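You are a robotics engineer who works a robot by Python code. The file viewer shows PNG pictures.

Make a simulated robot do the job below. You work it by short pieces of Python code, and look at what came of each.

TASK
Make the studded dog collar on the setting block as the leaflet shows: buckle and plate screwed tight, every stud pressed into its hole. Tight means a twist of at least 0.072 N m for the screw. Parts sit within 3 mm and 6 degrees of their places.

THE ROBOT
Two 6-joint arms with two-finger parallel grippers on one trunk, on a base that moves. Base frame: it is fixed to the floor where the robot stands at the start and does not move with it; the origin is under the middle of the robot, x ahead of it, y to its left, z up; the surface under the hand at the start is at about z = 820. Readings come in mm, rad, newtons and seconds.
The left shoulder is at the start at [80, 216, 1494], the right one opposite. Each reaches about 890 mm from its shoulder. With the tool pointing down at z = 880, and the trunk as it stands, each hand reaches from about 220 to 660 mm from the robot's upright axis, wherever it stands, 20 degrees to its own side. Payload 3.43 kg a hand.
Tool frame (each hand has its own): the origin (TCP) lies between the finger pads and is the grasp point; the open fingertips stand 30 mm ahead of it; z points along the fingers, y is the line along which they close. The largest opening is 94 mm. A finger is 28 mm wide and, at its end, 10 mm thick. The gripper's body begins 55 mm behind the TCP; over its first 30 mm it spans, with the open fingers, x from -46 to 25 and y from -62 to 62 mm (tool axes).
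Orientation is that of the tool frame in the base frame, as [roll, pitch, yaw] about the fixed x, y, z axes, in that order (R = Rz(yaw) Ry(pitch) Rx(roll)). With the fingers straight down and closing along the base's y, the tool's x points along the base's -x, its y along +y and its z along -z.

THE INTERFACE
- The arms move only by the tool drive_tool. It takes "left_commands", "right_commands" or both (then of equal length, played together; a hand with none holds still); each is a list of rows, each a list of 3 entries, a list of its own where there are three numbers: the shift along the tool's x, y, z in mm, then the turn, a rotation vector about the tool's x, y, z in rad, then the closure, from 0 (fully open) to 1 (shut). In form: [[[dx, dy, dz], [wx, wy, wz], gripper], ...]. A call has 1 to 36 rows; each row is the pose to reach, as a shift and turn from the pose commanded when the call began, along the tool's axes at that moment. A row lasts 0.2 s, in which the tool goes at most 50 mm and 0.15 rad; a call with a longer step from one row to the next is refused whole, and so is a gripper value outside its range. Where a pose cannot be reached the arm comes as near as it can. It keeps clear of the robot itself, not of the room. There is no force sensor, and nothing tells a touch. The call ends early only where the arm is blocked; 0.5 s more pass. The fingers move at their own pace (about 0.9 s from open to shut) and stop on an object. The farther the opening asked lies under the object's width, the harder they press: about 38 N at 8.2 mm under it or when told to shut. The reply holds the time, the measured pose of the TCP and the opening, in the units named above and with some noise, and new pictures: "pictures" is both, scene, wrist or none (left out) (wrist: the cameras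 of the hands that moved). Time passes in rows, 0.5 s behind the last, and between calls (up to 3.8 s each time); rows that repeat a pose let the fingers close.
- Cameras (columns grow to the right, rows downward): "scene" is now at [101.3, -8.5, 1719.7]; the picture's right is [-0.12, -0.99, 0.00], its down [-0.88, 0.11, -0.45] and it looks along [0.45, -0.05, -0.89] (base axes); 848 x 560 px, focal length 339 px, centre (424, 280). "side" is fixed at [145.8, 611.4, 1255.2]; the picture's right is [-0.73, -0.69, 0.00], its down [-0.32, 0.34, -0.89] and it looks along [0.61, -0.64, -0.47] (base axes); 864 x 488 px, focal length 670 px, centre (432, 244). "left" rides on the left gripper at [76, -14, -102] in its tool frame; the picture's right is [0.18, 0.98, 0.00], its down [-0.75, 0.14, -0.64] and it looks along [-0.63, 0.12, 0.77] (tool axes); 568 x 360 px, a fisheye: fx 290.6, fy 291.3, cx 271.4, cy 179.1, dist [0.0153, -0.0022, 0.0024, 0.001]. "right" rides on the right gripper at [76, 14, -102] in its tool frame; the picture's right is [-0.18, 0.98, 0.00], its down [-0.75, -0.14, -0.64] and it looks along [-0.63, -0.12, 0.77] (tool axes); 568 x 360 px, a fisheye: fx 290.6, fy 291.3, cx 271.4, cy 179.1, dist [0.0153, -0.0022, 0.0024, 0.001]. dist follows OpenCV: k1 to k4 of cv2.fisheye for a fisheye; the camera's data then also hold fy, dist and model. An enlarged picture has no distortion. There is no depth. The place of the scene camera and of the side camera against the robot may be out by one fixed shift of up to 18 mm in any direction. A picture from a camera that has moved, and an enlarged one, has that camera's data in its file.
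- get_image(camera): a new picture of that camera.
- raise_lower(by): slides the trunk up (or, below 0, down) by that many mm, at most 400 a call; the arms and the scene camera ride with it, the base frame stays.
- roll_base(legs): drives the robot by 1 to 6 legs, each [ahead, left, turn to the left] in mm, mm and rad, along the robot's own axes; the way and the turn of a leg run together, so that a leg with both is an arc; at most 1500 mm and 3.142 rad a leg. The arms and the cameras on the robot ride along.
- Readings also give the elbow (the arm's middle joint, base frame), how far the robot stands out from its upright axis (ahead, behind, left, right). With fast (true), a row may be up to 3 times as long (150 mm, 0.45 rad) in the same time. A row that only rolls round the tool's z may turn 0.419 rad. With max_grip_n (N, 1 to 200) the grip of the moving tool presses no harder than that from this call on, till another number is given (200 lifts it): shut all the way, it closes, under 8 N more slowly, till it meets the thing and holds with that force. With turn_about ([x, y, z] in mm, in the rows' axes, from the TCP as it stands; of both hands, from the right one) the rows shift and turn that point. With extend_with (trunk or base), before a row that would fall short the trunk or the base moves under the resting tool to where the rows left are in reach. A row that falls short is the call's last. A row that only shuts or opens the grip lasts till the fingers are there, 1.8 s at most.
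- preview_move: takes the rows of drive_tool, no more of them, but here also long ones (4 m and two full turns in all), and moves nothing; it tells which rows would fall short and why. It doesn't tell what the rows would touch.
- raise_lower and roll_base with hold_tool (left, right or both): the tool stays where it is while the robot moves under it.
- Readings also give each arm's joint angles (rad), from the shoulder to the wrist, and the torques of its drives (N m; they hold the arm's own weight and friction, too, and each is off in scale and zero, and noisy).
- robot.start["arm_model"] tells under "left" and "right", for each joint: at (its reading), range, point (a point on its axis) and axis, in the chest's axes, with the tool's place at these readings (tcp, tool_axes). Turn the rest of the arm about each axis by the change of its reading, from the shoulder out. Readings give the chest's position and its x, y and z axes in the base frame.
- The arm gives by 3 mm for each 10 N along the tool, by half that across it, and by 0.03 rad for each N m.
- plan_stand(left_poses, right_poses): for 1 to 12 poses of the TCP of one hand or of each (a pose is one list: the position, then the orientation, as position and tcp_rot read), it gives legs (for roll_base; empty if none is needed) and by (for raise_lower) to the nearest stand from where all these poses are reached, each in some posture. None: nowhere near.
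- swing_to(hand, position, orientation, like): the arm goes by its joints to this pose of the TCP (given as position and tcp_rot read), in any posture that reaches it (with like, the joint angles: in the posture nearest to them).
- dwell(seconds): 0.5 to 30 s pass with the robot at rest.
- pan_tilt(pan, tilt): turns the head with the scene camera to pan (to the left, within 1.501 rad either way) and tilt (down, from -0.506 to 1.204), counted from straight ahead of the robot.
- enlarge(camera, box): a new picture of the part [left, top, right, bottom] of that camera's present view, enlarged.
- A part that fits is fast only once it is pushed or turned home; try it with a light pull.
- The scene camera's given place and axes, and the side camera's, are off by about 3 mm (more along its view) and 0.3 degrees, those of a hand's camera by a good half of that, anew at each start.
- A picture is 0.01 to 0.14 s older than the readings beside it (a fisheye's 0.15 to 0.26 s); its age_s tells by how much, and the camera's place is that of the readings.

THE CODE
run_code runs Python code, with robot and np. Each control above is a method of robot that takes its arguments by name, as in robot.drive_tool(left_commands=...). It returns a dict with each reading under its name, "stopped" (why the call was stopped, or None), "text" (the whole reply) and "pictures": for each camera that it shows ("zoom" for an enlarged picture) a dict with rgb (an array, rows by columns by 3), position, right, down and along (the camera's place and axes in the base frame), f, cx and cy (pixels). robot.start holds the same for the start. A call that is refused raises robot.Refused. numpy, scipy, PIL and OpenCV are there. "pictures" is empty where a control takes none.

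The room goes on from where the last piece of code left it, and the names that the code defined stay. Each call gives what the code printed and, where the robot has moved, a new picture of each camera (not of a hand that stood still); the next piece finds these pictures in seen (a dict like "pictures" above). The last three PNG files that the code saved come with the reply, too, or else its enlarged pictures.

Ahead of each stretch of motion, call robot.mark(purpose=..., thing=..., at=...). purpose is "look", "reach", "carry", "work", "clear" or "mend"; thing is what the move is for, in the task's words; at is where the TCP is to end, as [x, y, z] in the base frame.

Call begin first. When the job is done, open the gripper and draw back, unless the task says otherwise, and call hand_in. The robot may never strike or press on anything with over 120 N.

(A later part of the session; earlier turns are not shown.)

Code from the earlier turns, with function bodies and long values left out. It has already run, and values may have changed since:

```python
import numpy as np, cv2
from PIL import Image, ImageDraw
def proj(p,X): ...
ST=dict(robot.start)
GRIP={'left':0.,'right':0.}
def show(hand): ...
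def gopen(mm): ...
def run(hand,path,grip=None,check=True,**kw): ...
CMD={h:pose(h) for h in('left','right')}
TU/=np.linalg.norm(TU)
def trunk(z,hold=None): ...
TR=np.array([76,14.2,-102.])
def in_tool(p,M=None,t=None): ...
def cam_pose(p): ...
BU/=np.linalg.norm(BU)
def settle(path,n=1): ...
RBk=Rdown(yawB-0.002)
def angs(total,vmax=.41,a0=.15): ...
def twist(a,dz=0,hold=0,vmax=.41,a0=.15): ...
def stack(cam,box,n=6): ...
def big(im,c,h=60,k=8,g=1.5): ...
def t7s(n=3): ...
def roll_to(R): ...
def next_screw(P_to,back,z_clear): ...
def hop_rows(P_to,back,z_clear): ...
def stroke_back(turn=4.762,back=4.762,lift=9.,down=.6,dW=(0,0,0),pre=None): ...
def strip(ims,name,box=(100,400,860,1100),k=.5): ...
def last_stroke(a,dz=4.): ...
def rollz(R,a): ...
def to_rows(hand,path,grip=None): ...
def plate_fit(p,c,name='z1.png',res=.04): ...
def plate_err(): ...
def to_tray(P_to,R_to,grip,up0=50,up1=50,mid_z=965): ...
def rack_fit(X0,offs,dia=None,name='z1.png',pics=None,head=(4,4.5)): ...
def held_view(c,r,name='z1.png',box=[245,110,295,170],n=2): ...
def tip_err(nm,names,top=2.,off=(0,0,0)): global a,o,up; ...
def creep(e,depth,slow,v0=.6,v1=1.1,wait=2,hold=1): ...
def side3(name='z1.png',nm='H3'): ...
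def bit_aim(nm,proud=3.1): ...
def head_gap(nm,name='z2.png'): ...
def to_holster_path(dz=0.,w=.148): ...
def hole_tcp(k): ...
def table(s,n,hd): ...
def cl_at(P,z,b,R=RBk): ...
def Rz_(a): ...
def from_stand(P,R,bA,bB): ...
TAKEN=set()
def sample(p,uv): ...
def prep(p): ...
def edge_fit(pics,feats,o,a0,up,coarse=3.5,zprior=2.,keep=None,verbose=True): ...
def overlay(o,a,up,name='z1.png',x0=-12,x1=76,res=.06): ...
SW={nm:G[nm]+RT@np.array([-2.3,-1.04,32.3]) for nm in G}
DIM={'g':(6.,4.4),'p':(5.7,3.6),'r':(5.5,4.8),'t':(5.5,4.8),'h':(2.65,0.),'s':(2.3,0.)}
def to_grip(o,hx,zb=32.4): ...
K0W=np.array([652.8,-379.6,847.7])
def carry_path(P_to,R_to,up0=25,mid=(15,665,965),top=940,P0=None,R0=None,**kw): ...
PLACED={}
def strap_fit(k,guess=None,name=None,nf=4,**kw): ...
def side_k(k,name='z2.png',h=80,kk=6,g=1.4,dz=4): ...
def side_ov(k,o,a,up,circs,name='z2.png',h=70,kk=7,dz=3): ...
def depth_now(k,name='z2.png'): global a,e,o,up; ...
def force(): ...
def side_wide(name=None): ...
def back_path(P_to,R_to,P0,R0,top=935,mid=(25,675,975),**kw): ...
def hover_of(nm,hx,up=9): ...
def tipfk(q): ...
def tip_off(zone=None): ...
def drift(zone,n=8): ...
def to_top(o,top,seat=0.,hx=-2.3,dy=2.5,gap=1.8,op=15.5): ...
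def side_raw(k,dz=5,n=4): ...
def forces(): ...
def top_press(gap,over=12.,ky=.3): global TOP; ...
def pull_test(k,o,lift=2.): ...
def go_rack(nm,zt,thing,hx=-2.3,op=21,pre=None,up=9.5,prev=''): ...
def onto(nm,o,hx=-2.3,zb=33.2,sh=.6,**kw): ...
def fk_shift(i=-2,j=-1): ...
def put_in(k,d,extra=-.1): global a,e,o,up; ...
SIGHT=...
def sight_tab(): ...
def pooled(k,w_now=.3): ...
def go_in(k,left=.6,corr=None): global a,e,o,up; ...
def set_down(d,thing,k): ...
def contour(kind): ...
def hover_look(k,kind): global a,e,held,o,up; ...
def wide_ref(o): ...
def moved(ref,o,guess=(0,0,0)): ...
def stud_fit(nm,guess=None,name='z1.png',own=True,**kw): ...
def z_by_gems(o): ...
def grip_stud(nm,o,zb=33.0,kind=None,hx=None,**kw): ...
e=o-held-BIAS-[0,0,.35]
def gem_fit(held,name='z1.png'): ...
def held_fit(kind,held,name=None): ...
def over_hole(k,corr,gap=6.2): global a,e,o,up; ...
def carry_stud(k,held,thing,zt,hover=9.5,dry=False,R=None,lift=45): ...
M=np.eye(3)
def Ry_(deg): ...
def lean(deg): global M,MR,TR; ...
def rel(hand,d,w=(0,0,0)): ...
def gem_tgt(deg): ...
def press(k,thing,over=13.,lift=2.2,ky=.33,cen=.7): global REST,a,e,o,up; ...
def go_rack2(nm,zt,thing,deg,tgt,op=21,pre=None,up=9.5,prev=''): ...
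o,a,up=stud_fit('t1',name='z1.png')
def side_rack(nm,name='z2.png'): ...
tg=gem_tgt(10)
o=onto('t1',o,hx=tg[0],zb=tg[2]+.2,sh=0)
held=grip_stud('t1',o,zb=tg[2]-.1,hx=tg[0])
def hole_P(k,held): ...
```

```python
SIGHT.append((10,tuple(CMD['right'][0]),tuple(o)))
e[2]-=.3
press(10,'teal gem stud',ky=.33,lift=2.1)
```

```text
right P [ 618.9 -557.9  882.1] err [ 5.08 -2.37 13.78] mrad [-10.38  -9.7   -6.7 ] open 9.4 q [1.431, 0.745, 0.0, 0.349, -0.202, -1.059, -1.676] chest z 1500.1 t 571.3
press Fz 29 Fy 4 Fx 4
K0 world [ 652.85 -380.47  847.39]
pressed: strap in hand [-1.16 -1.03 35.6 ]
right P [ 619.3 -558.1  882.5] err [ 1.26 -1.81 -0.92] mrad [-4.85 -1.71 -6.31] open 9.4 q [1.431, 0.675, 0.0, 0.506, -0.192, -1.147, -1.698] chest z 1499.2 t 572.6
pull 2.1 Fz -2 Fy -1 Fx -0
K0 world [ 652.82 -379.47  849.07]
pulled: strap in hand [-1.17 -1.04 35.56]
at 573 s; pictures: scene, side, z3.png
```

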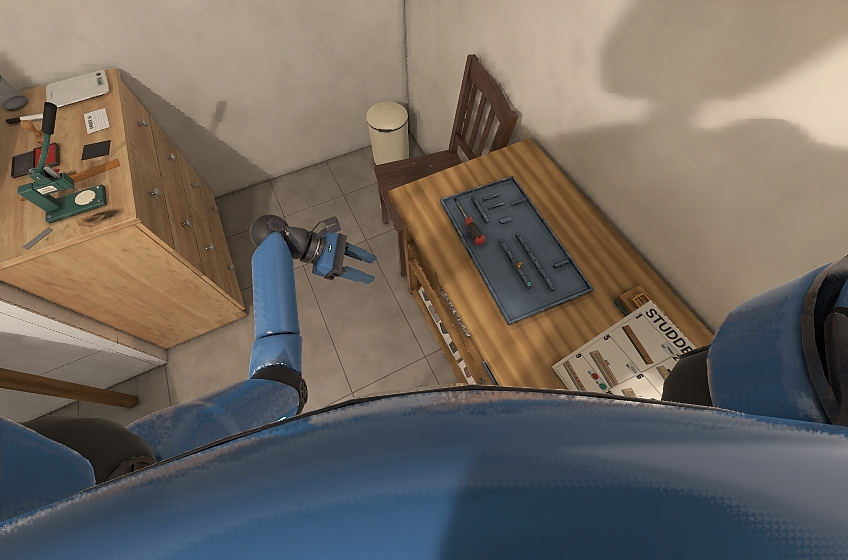

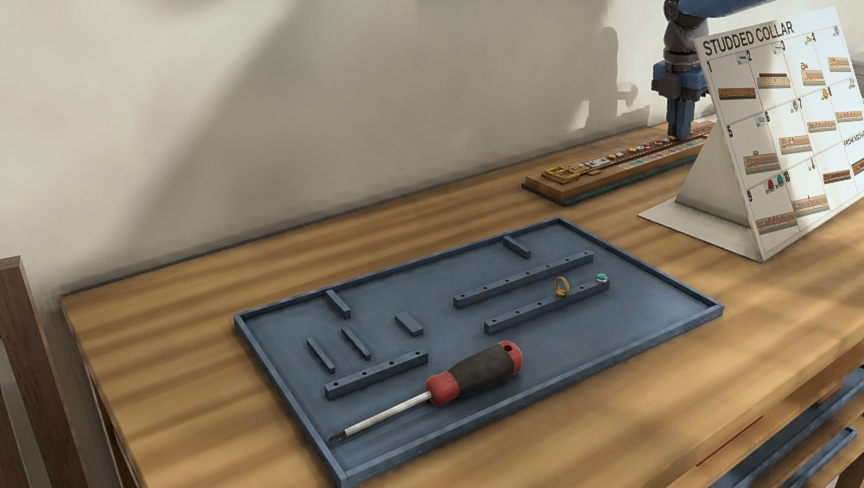

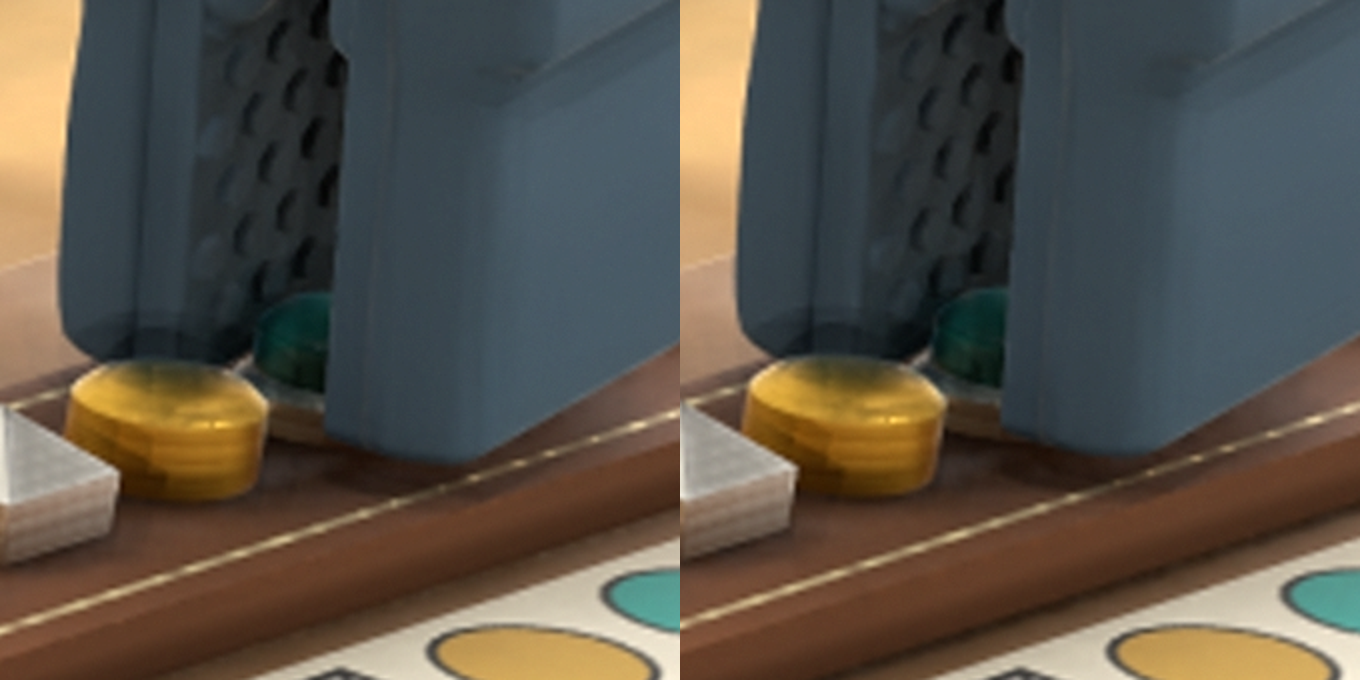

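```python
def more_pull(k,d=1.2):
    global o,a,up
    z1,c1=side_raw(k,n=2); s1=np.array(big(z1['rgb'],c1,170,2))
    run('right',settle([rel('right',[0,0,-d])],1)); print(forces())
    o,a,up=strap_fit(k,guess=o+[0,0,0.5],coarse=1.5,zprior=4,verbose=False); print('pulled: strap in hand',o)
    z2,c2=side_raw(k,n=2); Image.fromarray(np.hstack([s1,big(z2['rgb'],c2,170,2)])).save('z3.png')
more_pull(10)
```

```text
Fz -0 Fy 0 Fx -1
K0 world [ 652.44 -379.69  851.15]
pulled: strap in hand [-1.18 -1.02 35.31]
at 573 s; pictures: scene, side, z3.png
```

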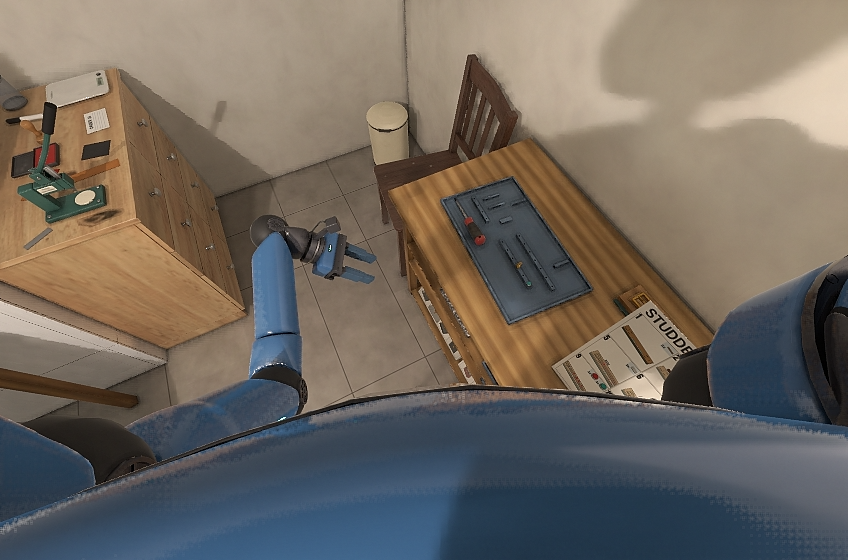

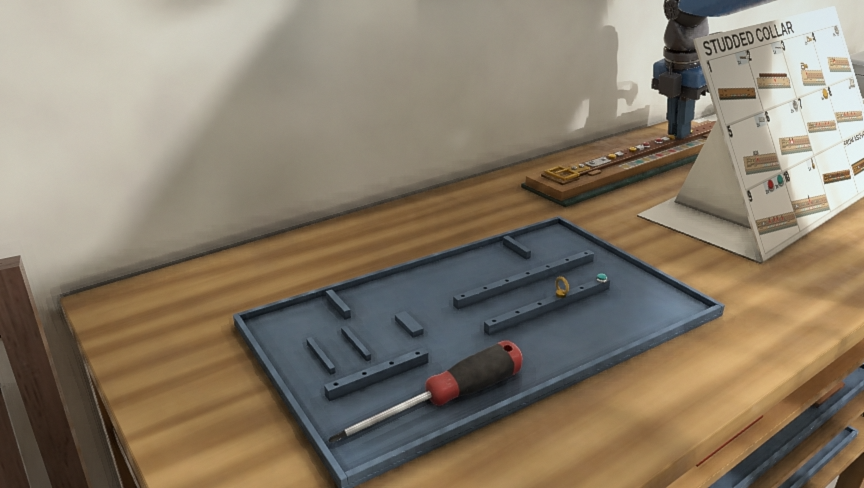

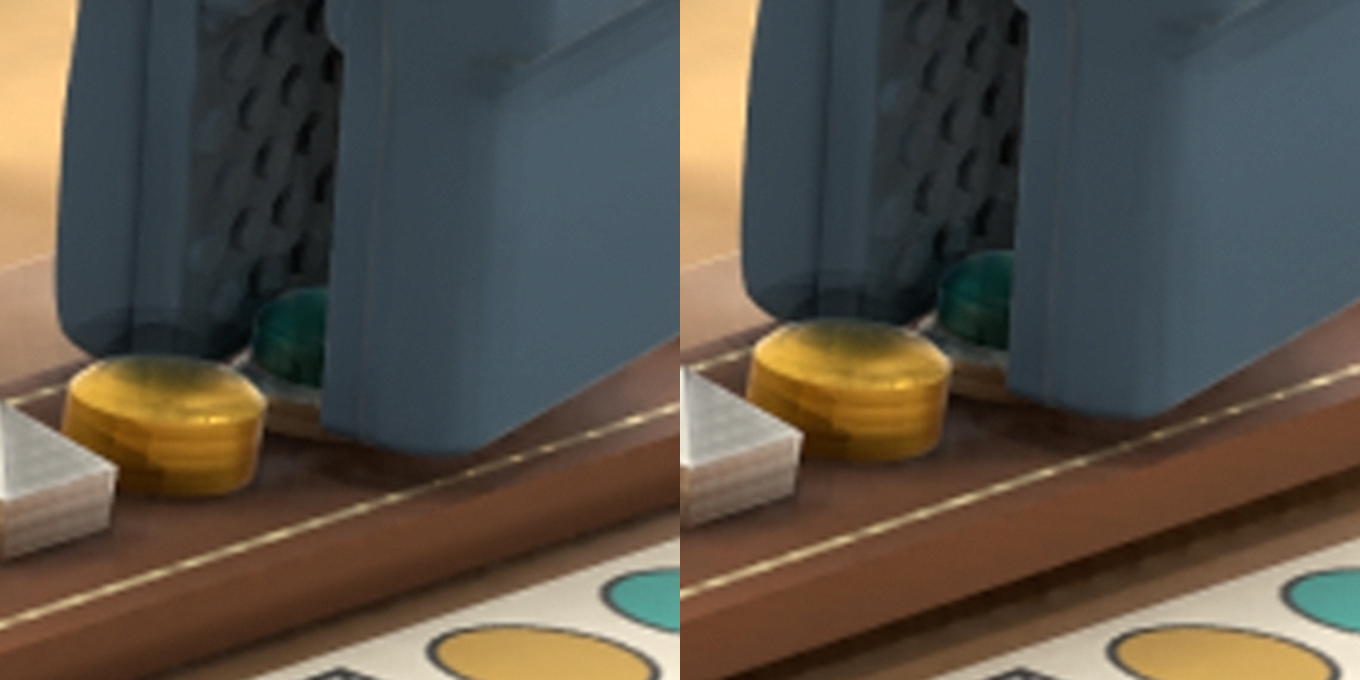

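```python
PLACED['K10']='B'
set_down([0,-.2,2.2],'teal gem stud',10)
o,a,up=strap_fit(10,guess=o+[0,0,.5],coarse=2,zprior=4); SIGHT.append((10,tuple(CMD['right'][0]),tuple(o))); print(sight_tab()[-1])
zs=stack('side',[660,110,730,150],2); Image.fromarray(np.clip(zs['rgb']*1.8,0,255).astype(np.uint8)).save('z3.png')
assert abs(sight_tab()[-1][3]-.5)<1.8
TOFF=np.array([-1.3,4.0,0.])
go_rack2('t2',1500,'teal gem stud',-10,gem_tgt(-10),up=9.5)
o,a,up=stud_fit('t2',name='z1.png'); side_rack('t2')
```

```text
right P [ 622.3 -555.3  882.3] err [ 4.06  1.02 -0.12] mrad [-0.82  3.74 -4.39] open 18.6 q [1.429, 0.703, 0.0, 0.449, -0.194, -1.127, -1.691] chest z 1499.2 t 574.3
Fz -1 Fy 0 Fx -1
fit [(('P', 18), 58, 0.05), (('G', 36), 65, -0.02), (('a', 62), 40, -0.02)] mad 0.026 turn [ 2.3 -0.4] o [ 0.77 -0.24 35.16]
K0 world [ 653.56 -379.72  848.82]
[10.    0.82  3.12  0.44]
21 rows, clearance 18 ik 0.0 elbow 0.62
right P [459.6 -35.7 881.5] err [ 1.29 -1.59 -0.49] mrad [-1.88 -1.14  0.96] open 21.3 q [0.386, 0.162, 0.0, 1.319, 0.106, -1.344, -0.674] chest z 1499.2 t 579.1
fit [(('b', 0), 30, 0.01), (('h', -32), 80, -0.1)] mad 0.078 turn [ 1.7 -0.1] o [-7.06 -0.69 43.99]
world [463.12 -28.92 837.49]
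at 579 s; pictures: scene, right, side, z3.png, z1.png, z2.png
```

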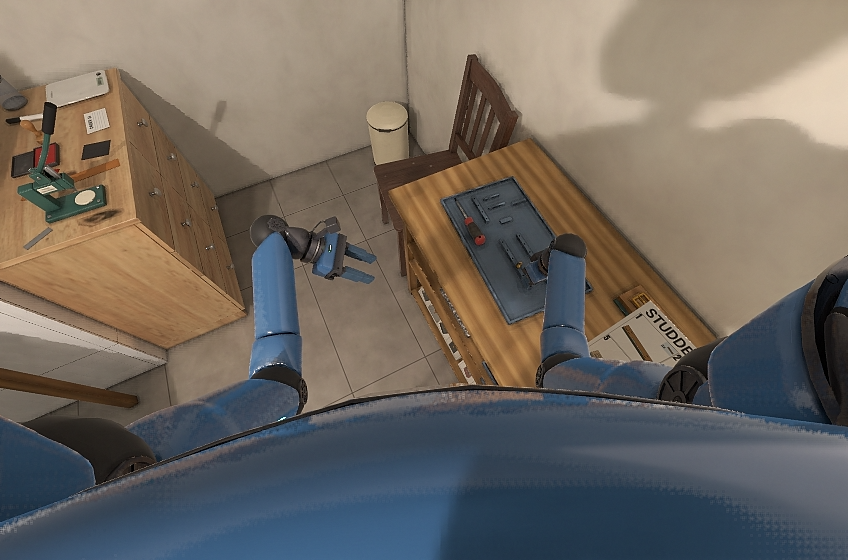

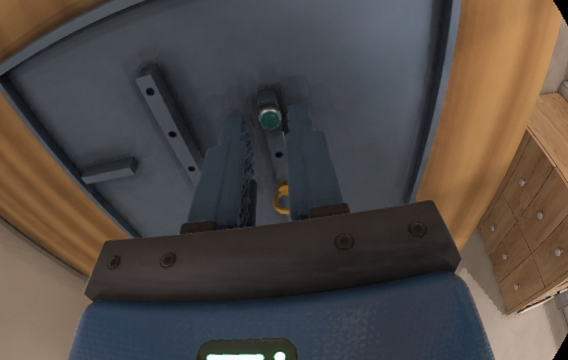

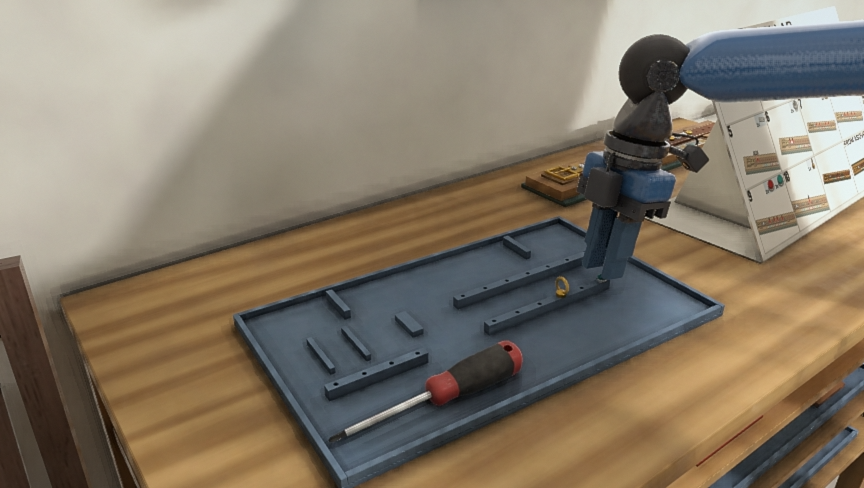

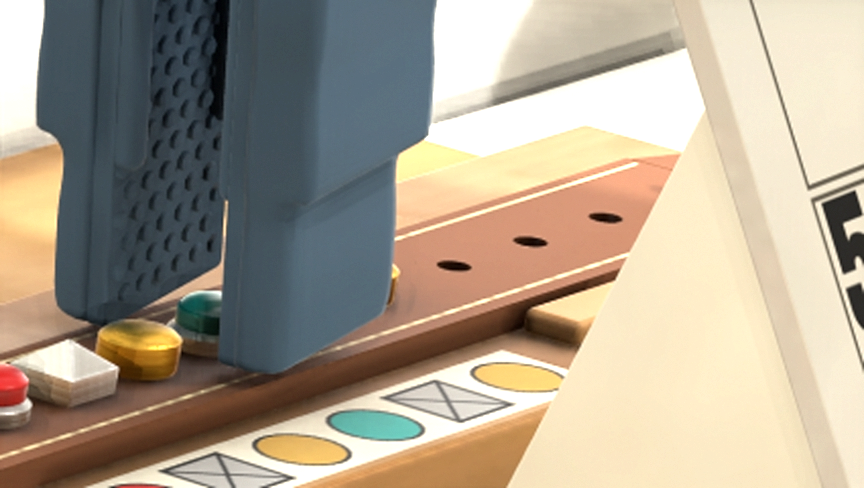

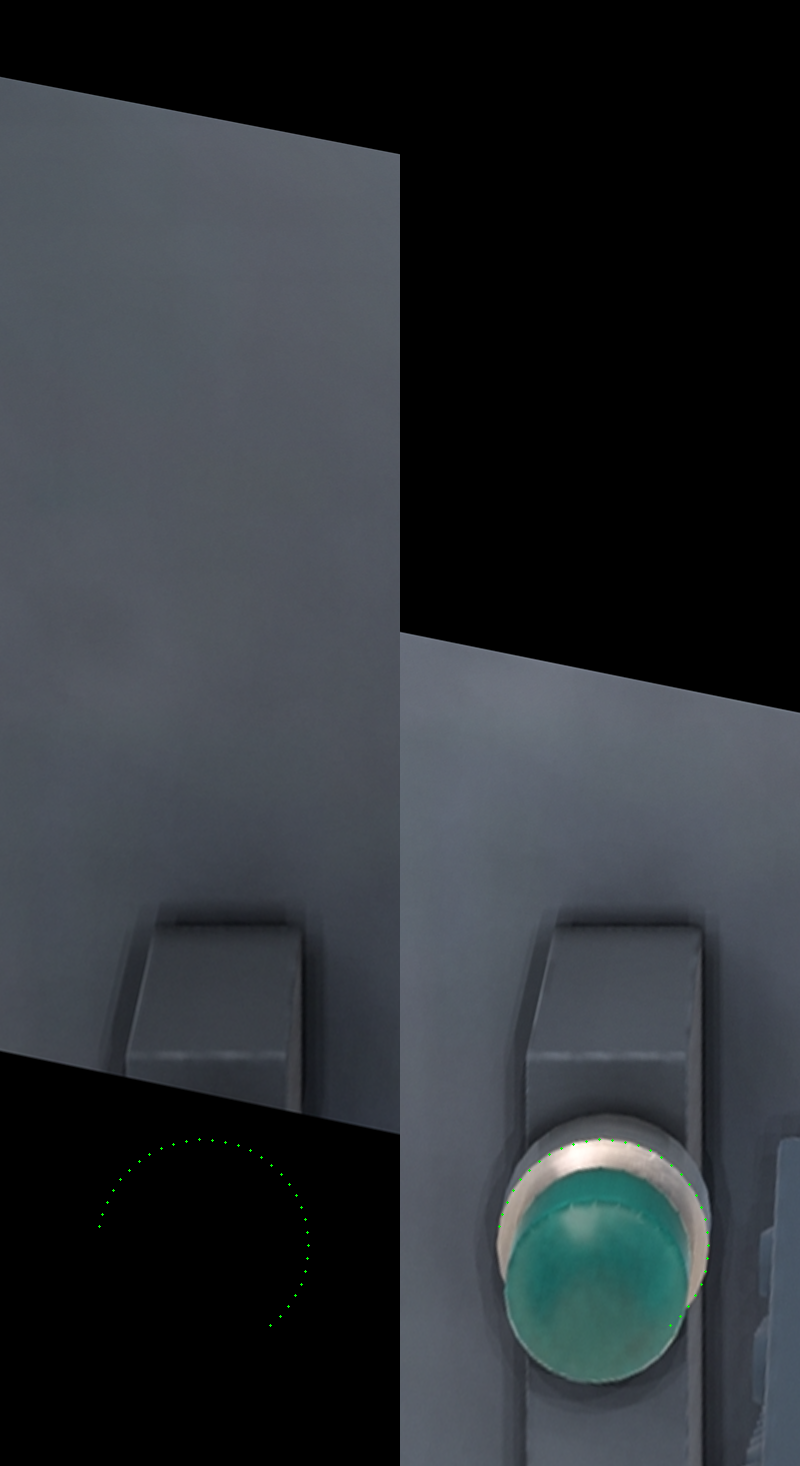

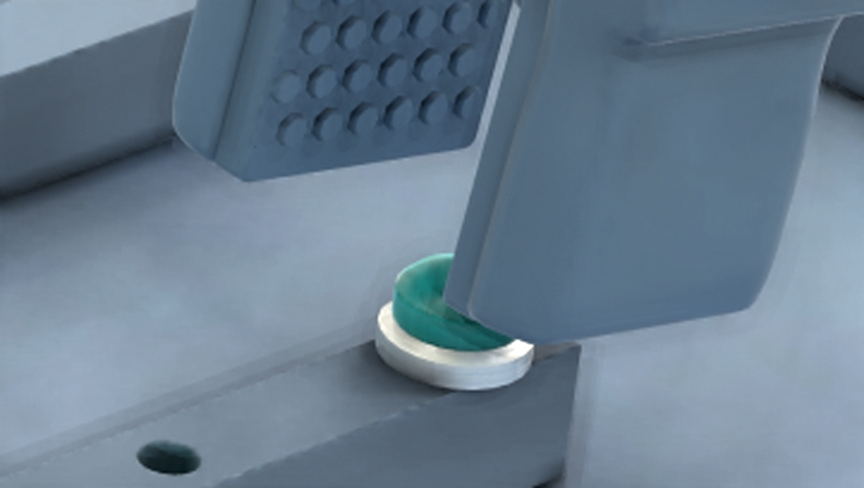

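```python
DIM['H']=(2.52,0.)
def z_by_holes(o,nm):
    p=stack('right',[115,70,235,190],2); P,R=cam_pose(p); up=R.T@[0,0,1.]
    g_,a_=edge_fit([p],[('H',0),('H',32),('H',64)],o+R.T@(SW['p1']-SW[nm]),R.T@TU,up,coarse=3,zprior=6)
    z=g_[2]-((o[:2]-g_[:2])@up[:2])/up[2]-.3; print('z by holes',z); return z
def slide_to(o,z): return TR+(o-[0,0,1.85]-TR)*(z-1.85-TR[2])/(o[2]-1.85-TR[2])+[0,0,1.85]
z=z_by_holes(o,'t2'); tg=gem_tgt(-10); o1=slide_to(o,(z+o[2])/2); print(o1)
assert abs(z-o[2])<1.5
o=onto('t2',o1,hx=tg[0],zb=tg[2]+.2,sh=0); z=z_by_holes(o,'t2'); side_rack('t2')
```

```text
fit [(('H', 0), 40, -0.03), (('H', 32), 40, -0.02), (('H', 64), 40, -0.02)] mad 0.028 turn [ 1.8 -0.1] o [-38.41 -60.47  43.28]
z by holes 43.023230371535995
[-6.69 -0.64 43.51]
expected drift [-2.51 -0.41 -0.23]
move [-2.69  0.4   8.82]
right P [460.9 -31.9 872.9] err [ 2.3  -0.49 -0.27] mrad [-1.88 -1.14  0.96] open 21.3 q [0.377, 0.176, 0.0, 1.274, 0.106, -1.312, -0.668] chest z 1499.2 t 580.2
[0.42, 11.43, 1.68, 7.79, 0.06, 0.07, -0.04]
fit [(('b', 0), 29, 0.02), (('h', -32), 80, -0.08)] mad 0.073 turn [1.8 0. ] o [-2.82 -1.75 36.03]
world [462.75 -28.2  836.47]
fit [(('H', 0), 40, -0.02), (('H', 32), 40, -0.04), (('H', 64), 40, -0.02)] mad 0.028 turn [ 2.8 -0.1] o [-34.23 -61.63  35.38]
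z by holes 35.15801792521938
at 580 s; pictures: scene, right, side, z2.png
```

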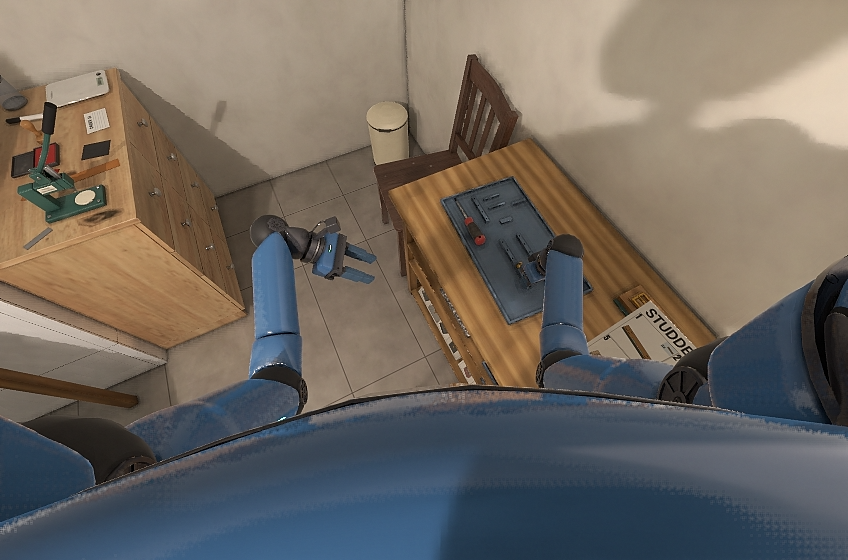

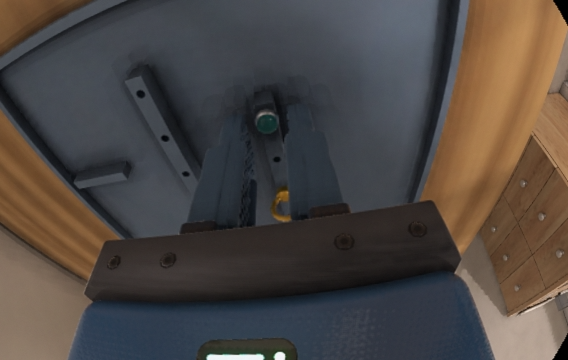

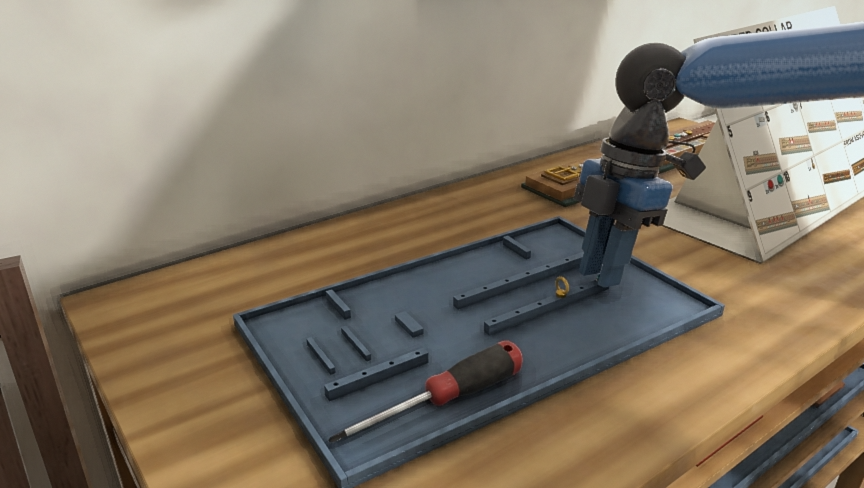

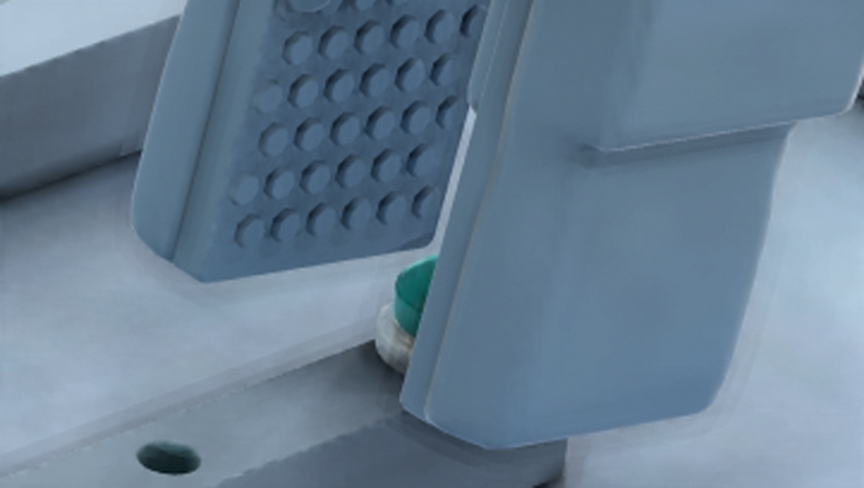

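```python
o=slide_to(o,35.4); print(o)
d=np.array([(o[0]-tg[0])*.8,(o[1]+1.04)*.6,(o[2]-tg[2])*.9]); print(d)
run('right',[rel('right',d)]*3,[GRIP['right']]*2+[1.]); show('right')
z=z_by_holes(o-d,'t2')+.2
held=gem_fit([(o-d)[0],-1.04,z],'z1.png'); TAKEN.add('t2'); side_rack('t2')
print('fingertips above the underside at the axis',held[2]+.3-(31.85/np.cos(np.radians(10))+held[0]*np.tan(np.radians(10))))
```

```text
[-2.32 -1.67 35.4 ]
[ 1.34 -0.38  0.82]
right P [462.7 -32.5 871.2] err [ 4.08  0.3  -1.14] mrad [-1.34  0.95  1.33] open 11.0 q [0.382, 0.175, 0.0, 1.271, 0.108, -1.309, -0.675] chest z 1499.2 t 581.4
fit [(('H', 0), 40, -0.02), (('H', 32), 40, -0.03), (('H', 64), 40, -0.0)] mad 0.027 turn [0.9 0. ] o [-36.26 -60.33  33.04]
z by holes 32.74430147242897
held [-2.88 -1.   32.94] mad 0.011583450332574994
fingertips above the underside at the axis 1.4116039294733973
at 581 s; pictures: scene, right, side, z1.png, z2.png
```

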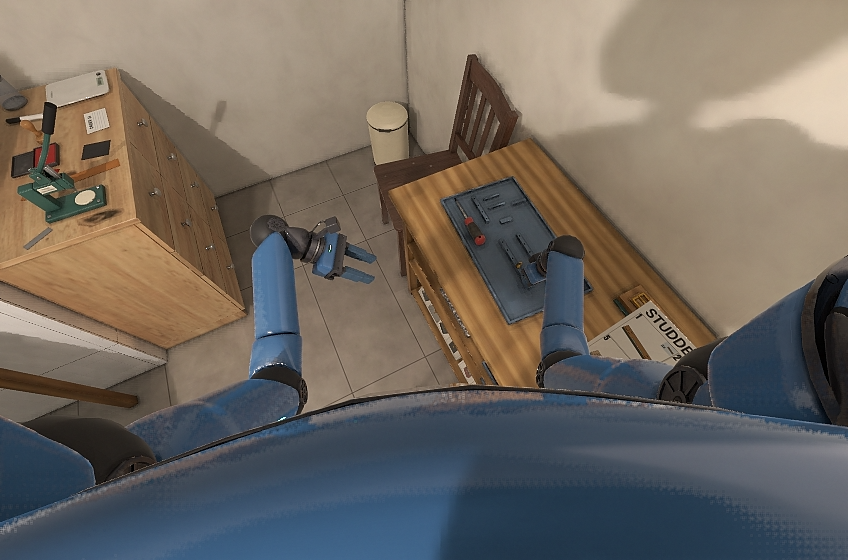

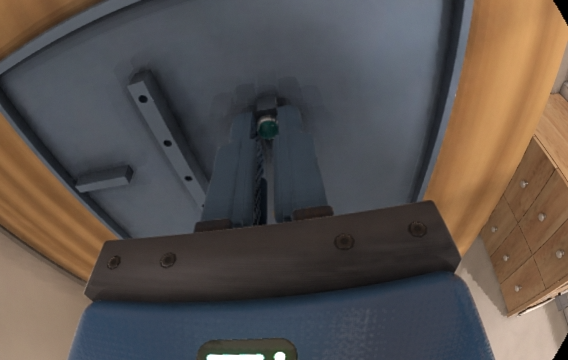

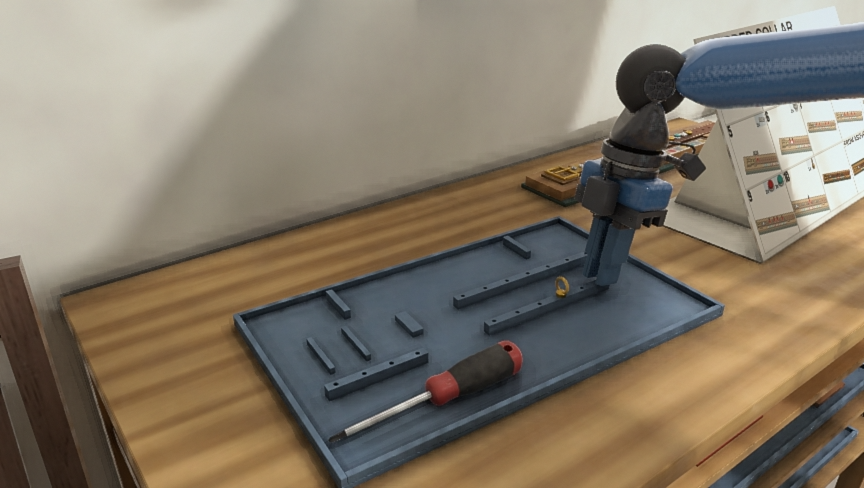

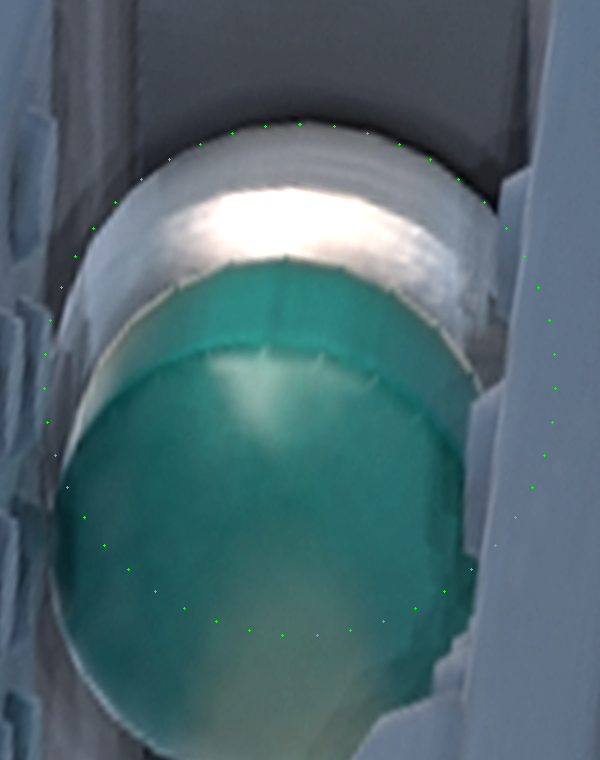

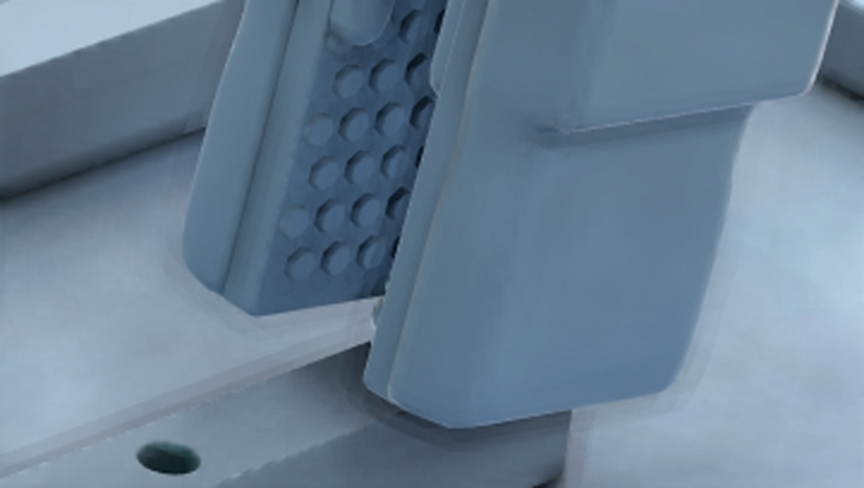

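```python
robot.mark(purpose="mend",thing="teal gem stud",at=list(map(float,CMD['right'][0]+[0,0,1.3])))
p1=rel('right',[-.2,0,-1.3])
run('right',[CMD['right'],p1,p1,p1],[gopen(15),gopen(15),gopen(15),1.]); show('right')
z=z_by_holes(np.array([-4.3,-1,34.4]),'t2')+.2
def gem_fit2(z,x0,name='z1.png'):
    # start from the stone's own edge, which is unmistakable, then refine on the rim
    p=stack('right',[245,100,295,160],2); q=in_tool(p); xs=np.arange(x0+2,x0+10,.02); uv=proj(q,np.c_[xs,np.full_like(xs,-1.04),np.full_like(xs,z-1.85)])
    c=cv2.remap(p['rgb'].astype(np.float32),(uv[None,:,0]-.5).astype(np.float32),(uv[None,:,1]-.5).astype(np.float32),cv2.INTER_LINEAR)[0]
    sat=(c.max(1)-c.min(1))/(c.max(1)+1); i=np.where(sat>.4)[0].max(); xe=xs[i]; print('stone edge',xe)
    return gem_fit([xe+1.0+.85*(TR[0]-xe)/(z-TR[2])-6.4,-1.04,z],name)
held=gem_fit2(z,-4.3); side_rack('t2')
print('fingertips above the underside at the axis',held[2]+.3-(31.85/np.cos(np.radians(10))+held[0]*np.tan(np.radians(10))))
```

```text
right P [463.3 -32.7 873. ] err [ 4.63 -0.09 -0.64] mrad [-1.34  0.95  1.33] open 9.3 q [0.38, 0.175, 0.0, 1.279, 0.108, -1.316, -0.672] chest z 1499.2 t 582.6
fit [(('H', 0), 40, -0.02), (('H', 32), 40, -0.02), (('H', 64), 40, -0.02)] mad 0.027 turn [1.8 0. ] o [-35.38 -61.07  35.32]
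z by holes 35.19646461322959
stone edge 0.12000000000000233
held [-4.32 -1.19 35.4 ] mad 0.01965504777743868
fingertips above the underside at the axis 4.116865024903589
at 583 s; pictures: scene, side, z1.png, z2.png
```

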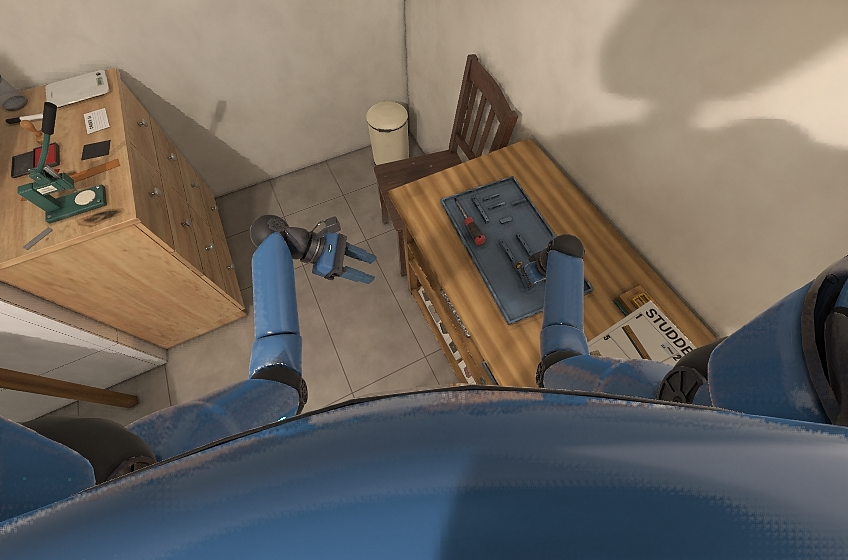

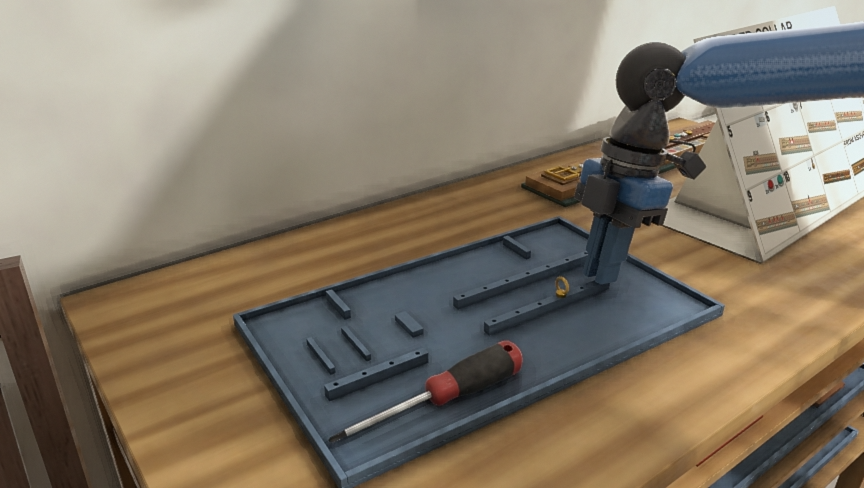

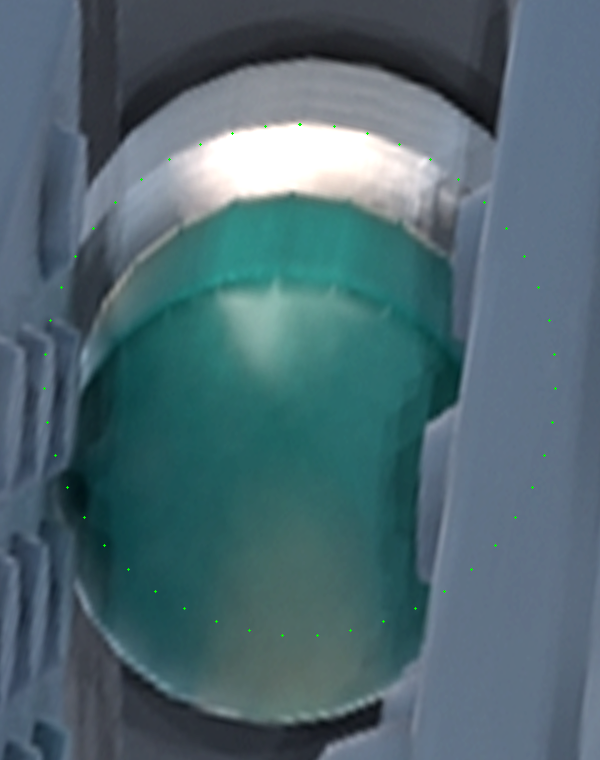

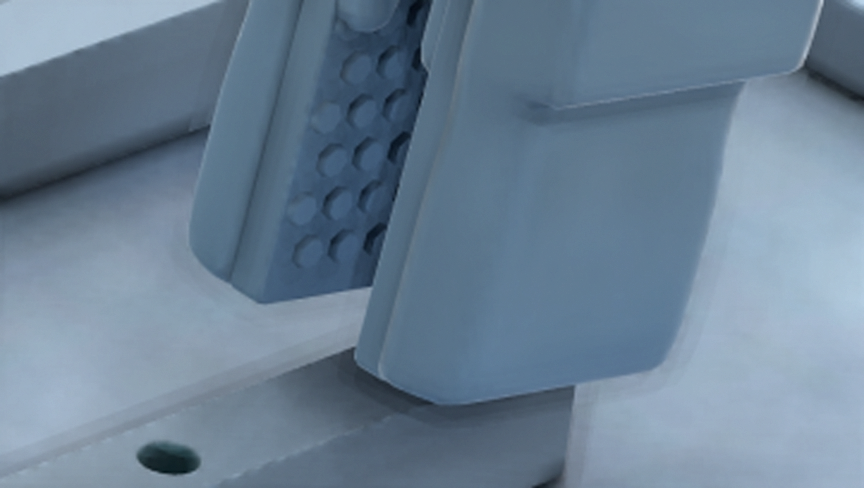

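```python
held=gem_fit([-4.1,-1.04,35.1],None)
robot.mark(purpose="carry",thing="teal gem stud",at=list(map(float,hole_P(2,held))))
trunk(1509); h2=gem_fit(held,None); print(ST['right_opening'])
assert 8.8<ST['right_opening']<10 and np.linalg.norm(h2-held)<.4
def hole_P(k,held): return K0W+18*k*BU-RBk@held+RBk@np.array([-.4,2.5,.4])
carry_stud(2,held,'teal gem stud',1509,hover=10,R=RBk@M,lift=40); hover_look(2,'t')
```

```text
held [-4.1  -1.15 35.1 ] mad 0.022943180224854292
trunk 1509.0 t 583.4
held [-4.11 -1.17 35.1 ] mad 0.013921748299212037
9.3
18 rows, clearance 19 ik 0.0 elbow 0.66
right P [ 644.9 -418.5  892.1] err [ 2.59 -0.45 -0.3 ] mrad [-2.22  1.99 -0.49] open 9.3 q [1.302, 0.6, 0.0, 0.648, 0.178, -1.267, -1.703] chest z 1506.9 t 587.5
off [ 4.18 -1.76 -1.54]
fit [(('G', 18), 80, 0.0), (('P', 36), 53, 0.05), (('B', 54), 32, -0.0)] mad 0.025 turn [-0.7  0.4] o [-4.89 -2.19 44.34]
K0 world [ 653.56 -379.06  849.17]
held [-4.06 -1.16 35.1 ] mad 0.02484777628559824
hole-head [-0.88 -1.05  9.24]
[[10.    0.82  3.12  0.44]
 [ 2.   -1.19  1.47 -0.36]] pooled [-0.14  0.39  0.25]
at 588 s; pictures: scene, right, left, side, z1.png, z3.png
```

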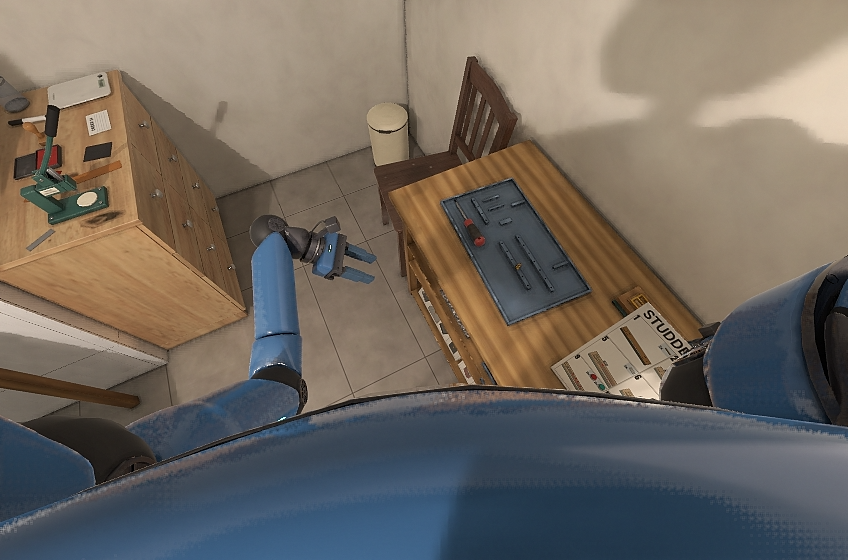

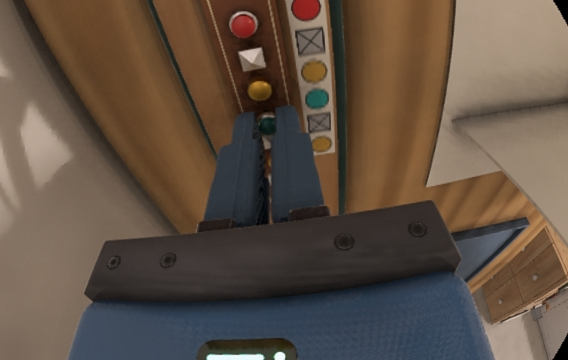

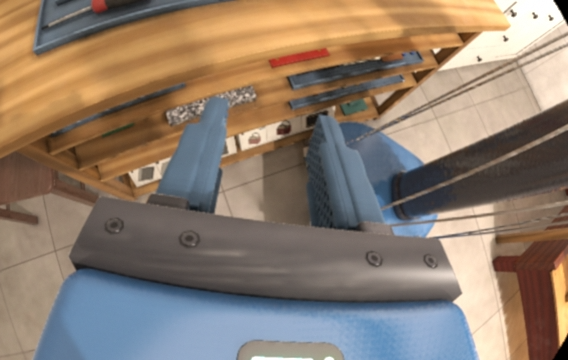

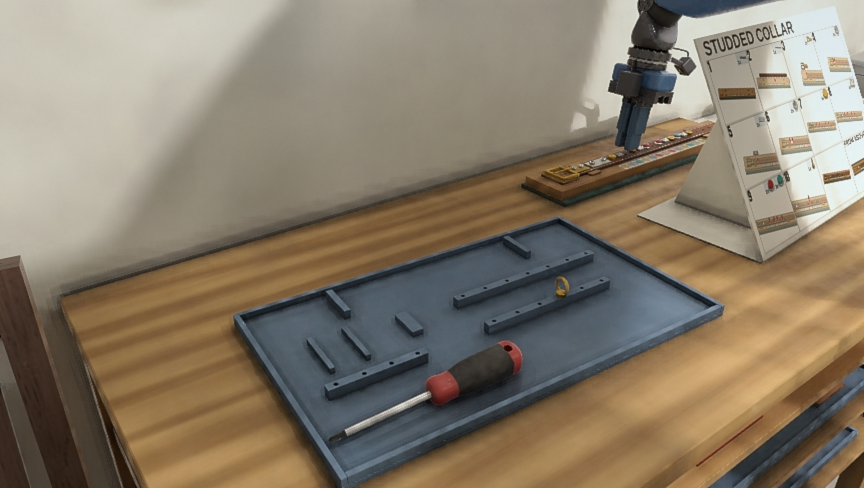

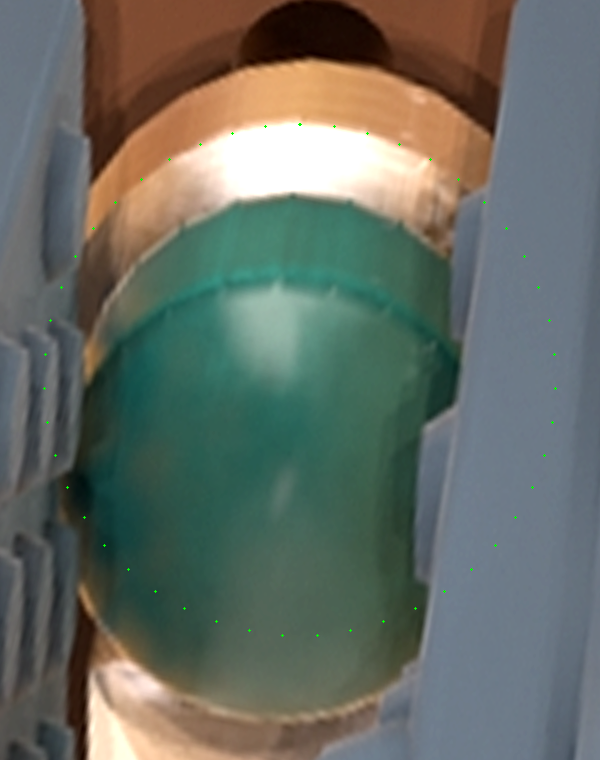

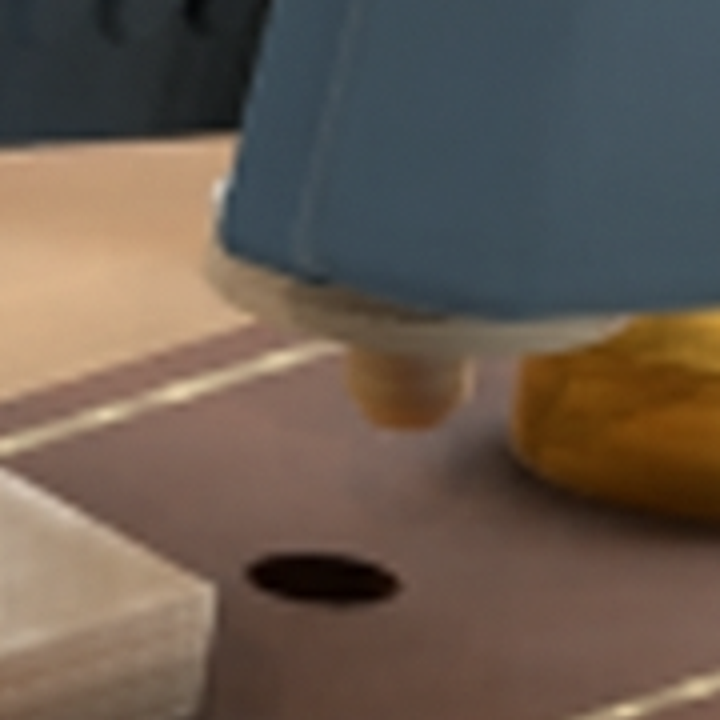

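```python
go_in(2,left=.8,corr=np.array([0.,.2,.2]))
```

```text
aim [-0.88 -0.85  9.44]
right P [ 644.7 -418.8  882.1] err [ 1.4  -1.46 -1.66] mrad [-1.87  3.93 -0.14] open 9.3 q [1.299, 0.639, 0.0, 0.546, 0.183, -1.204, -1.712] chest z 1506.9 t 589.7
off [ 3.41 -2.73 -1.51] Fz -1 Fy -0 Fx 1
K0 world [ 652.94 -379.38  847.44]
hole-head [ 0.31  0.05 -0.26]
at 590 s; pictures: scene, right, side, z3.png
```

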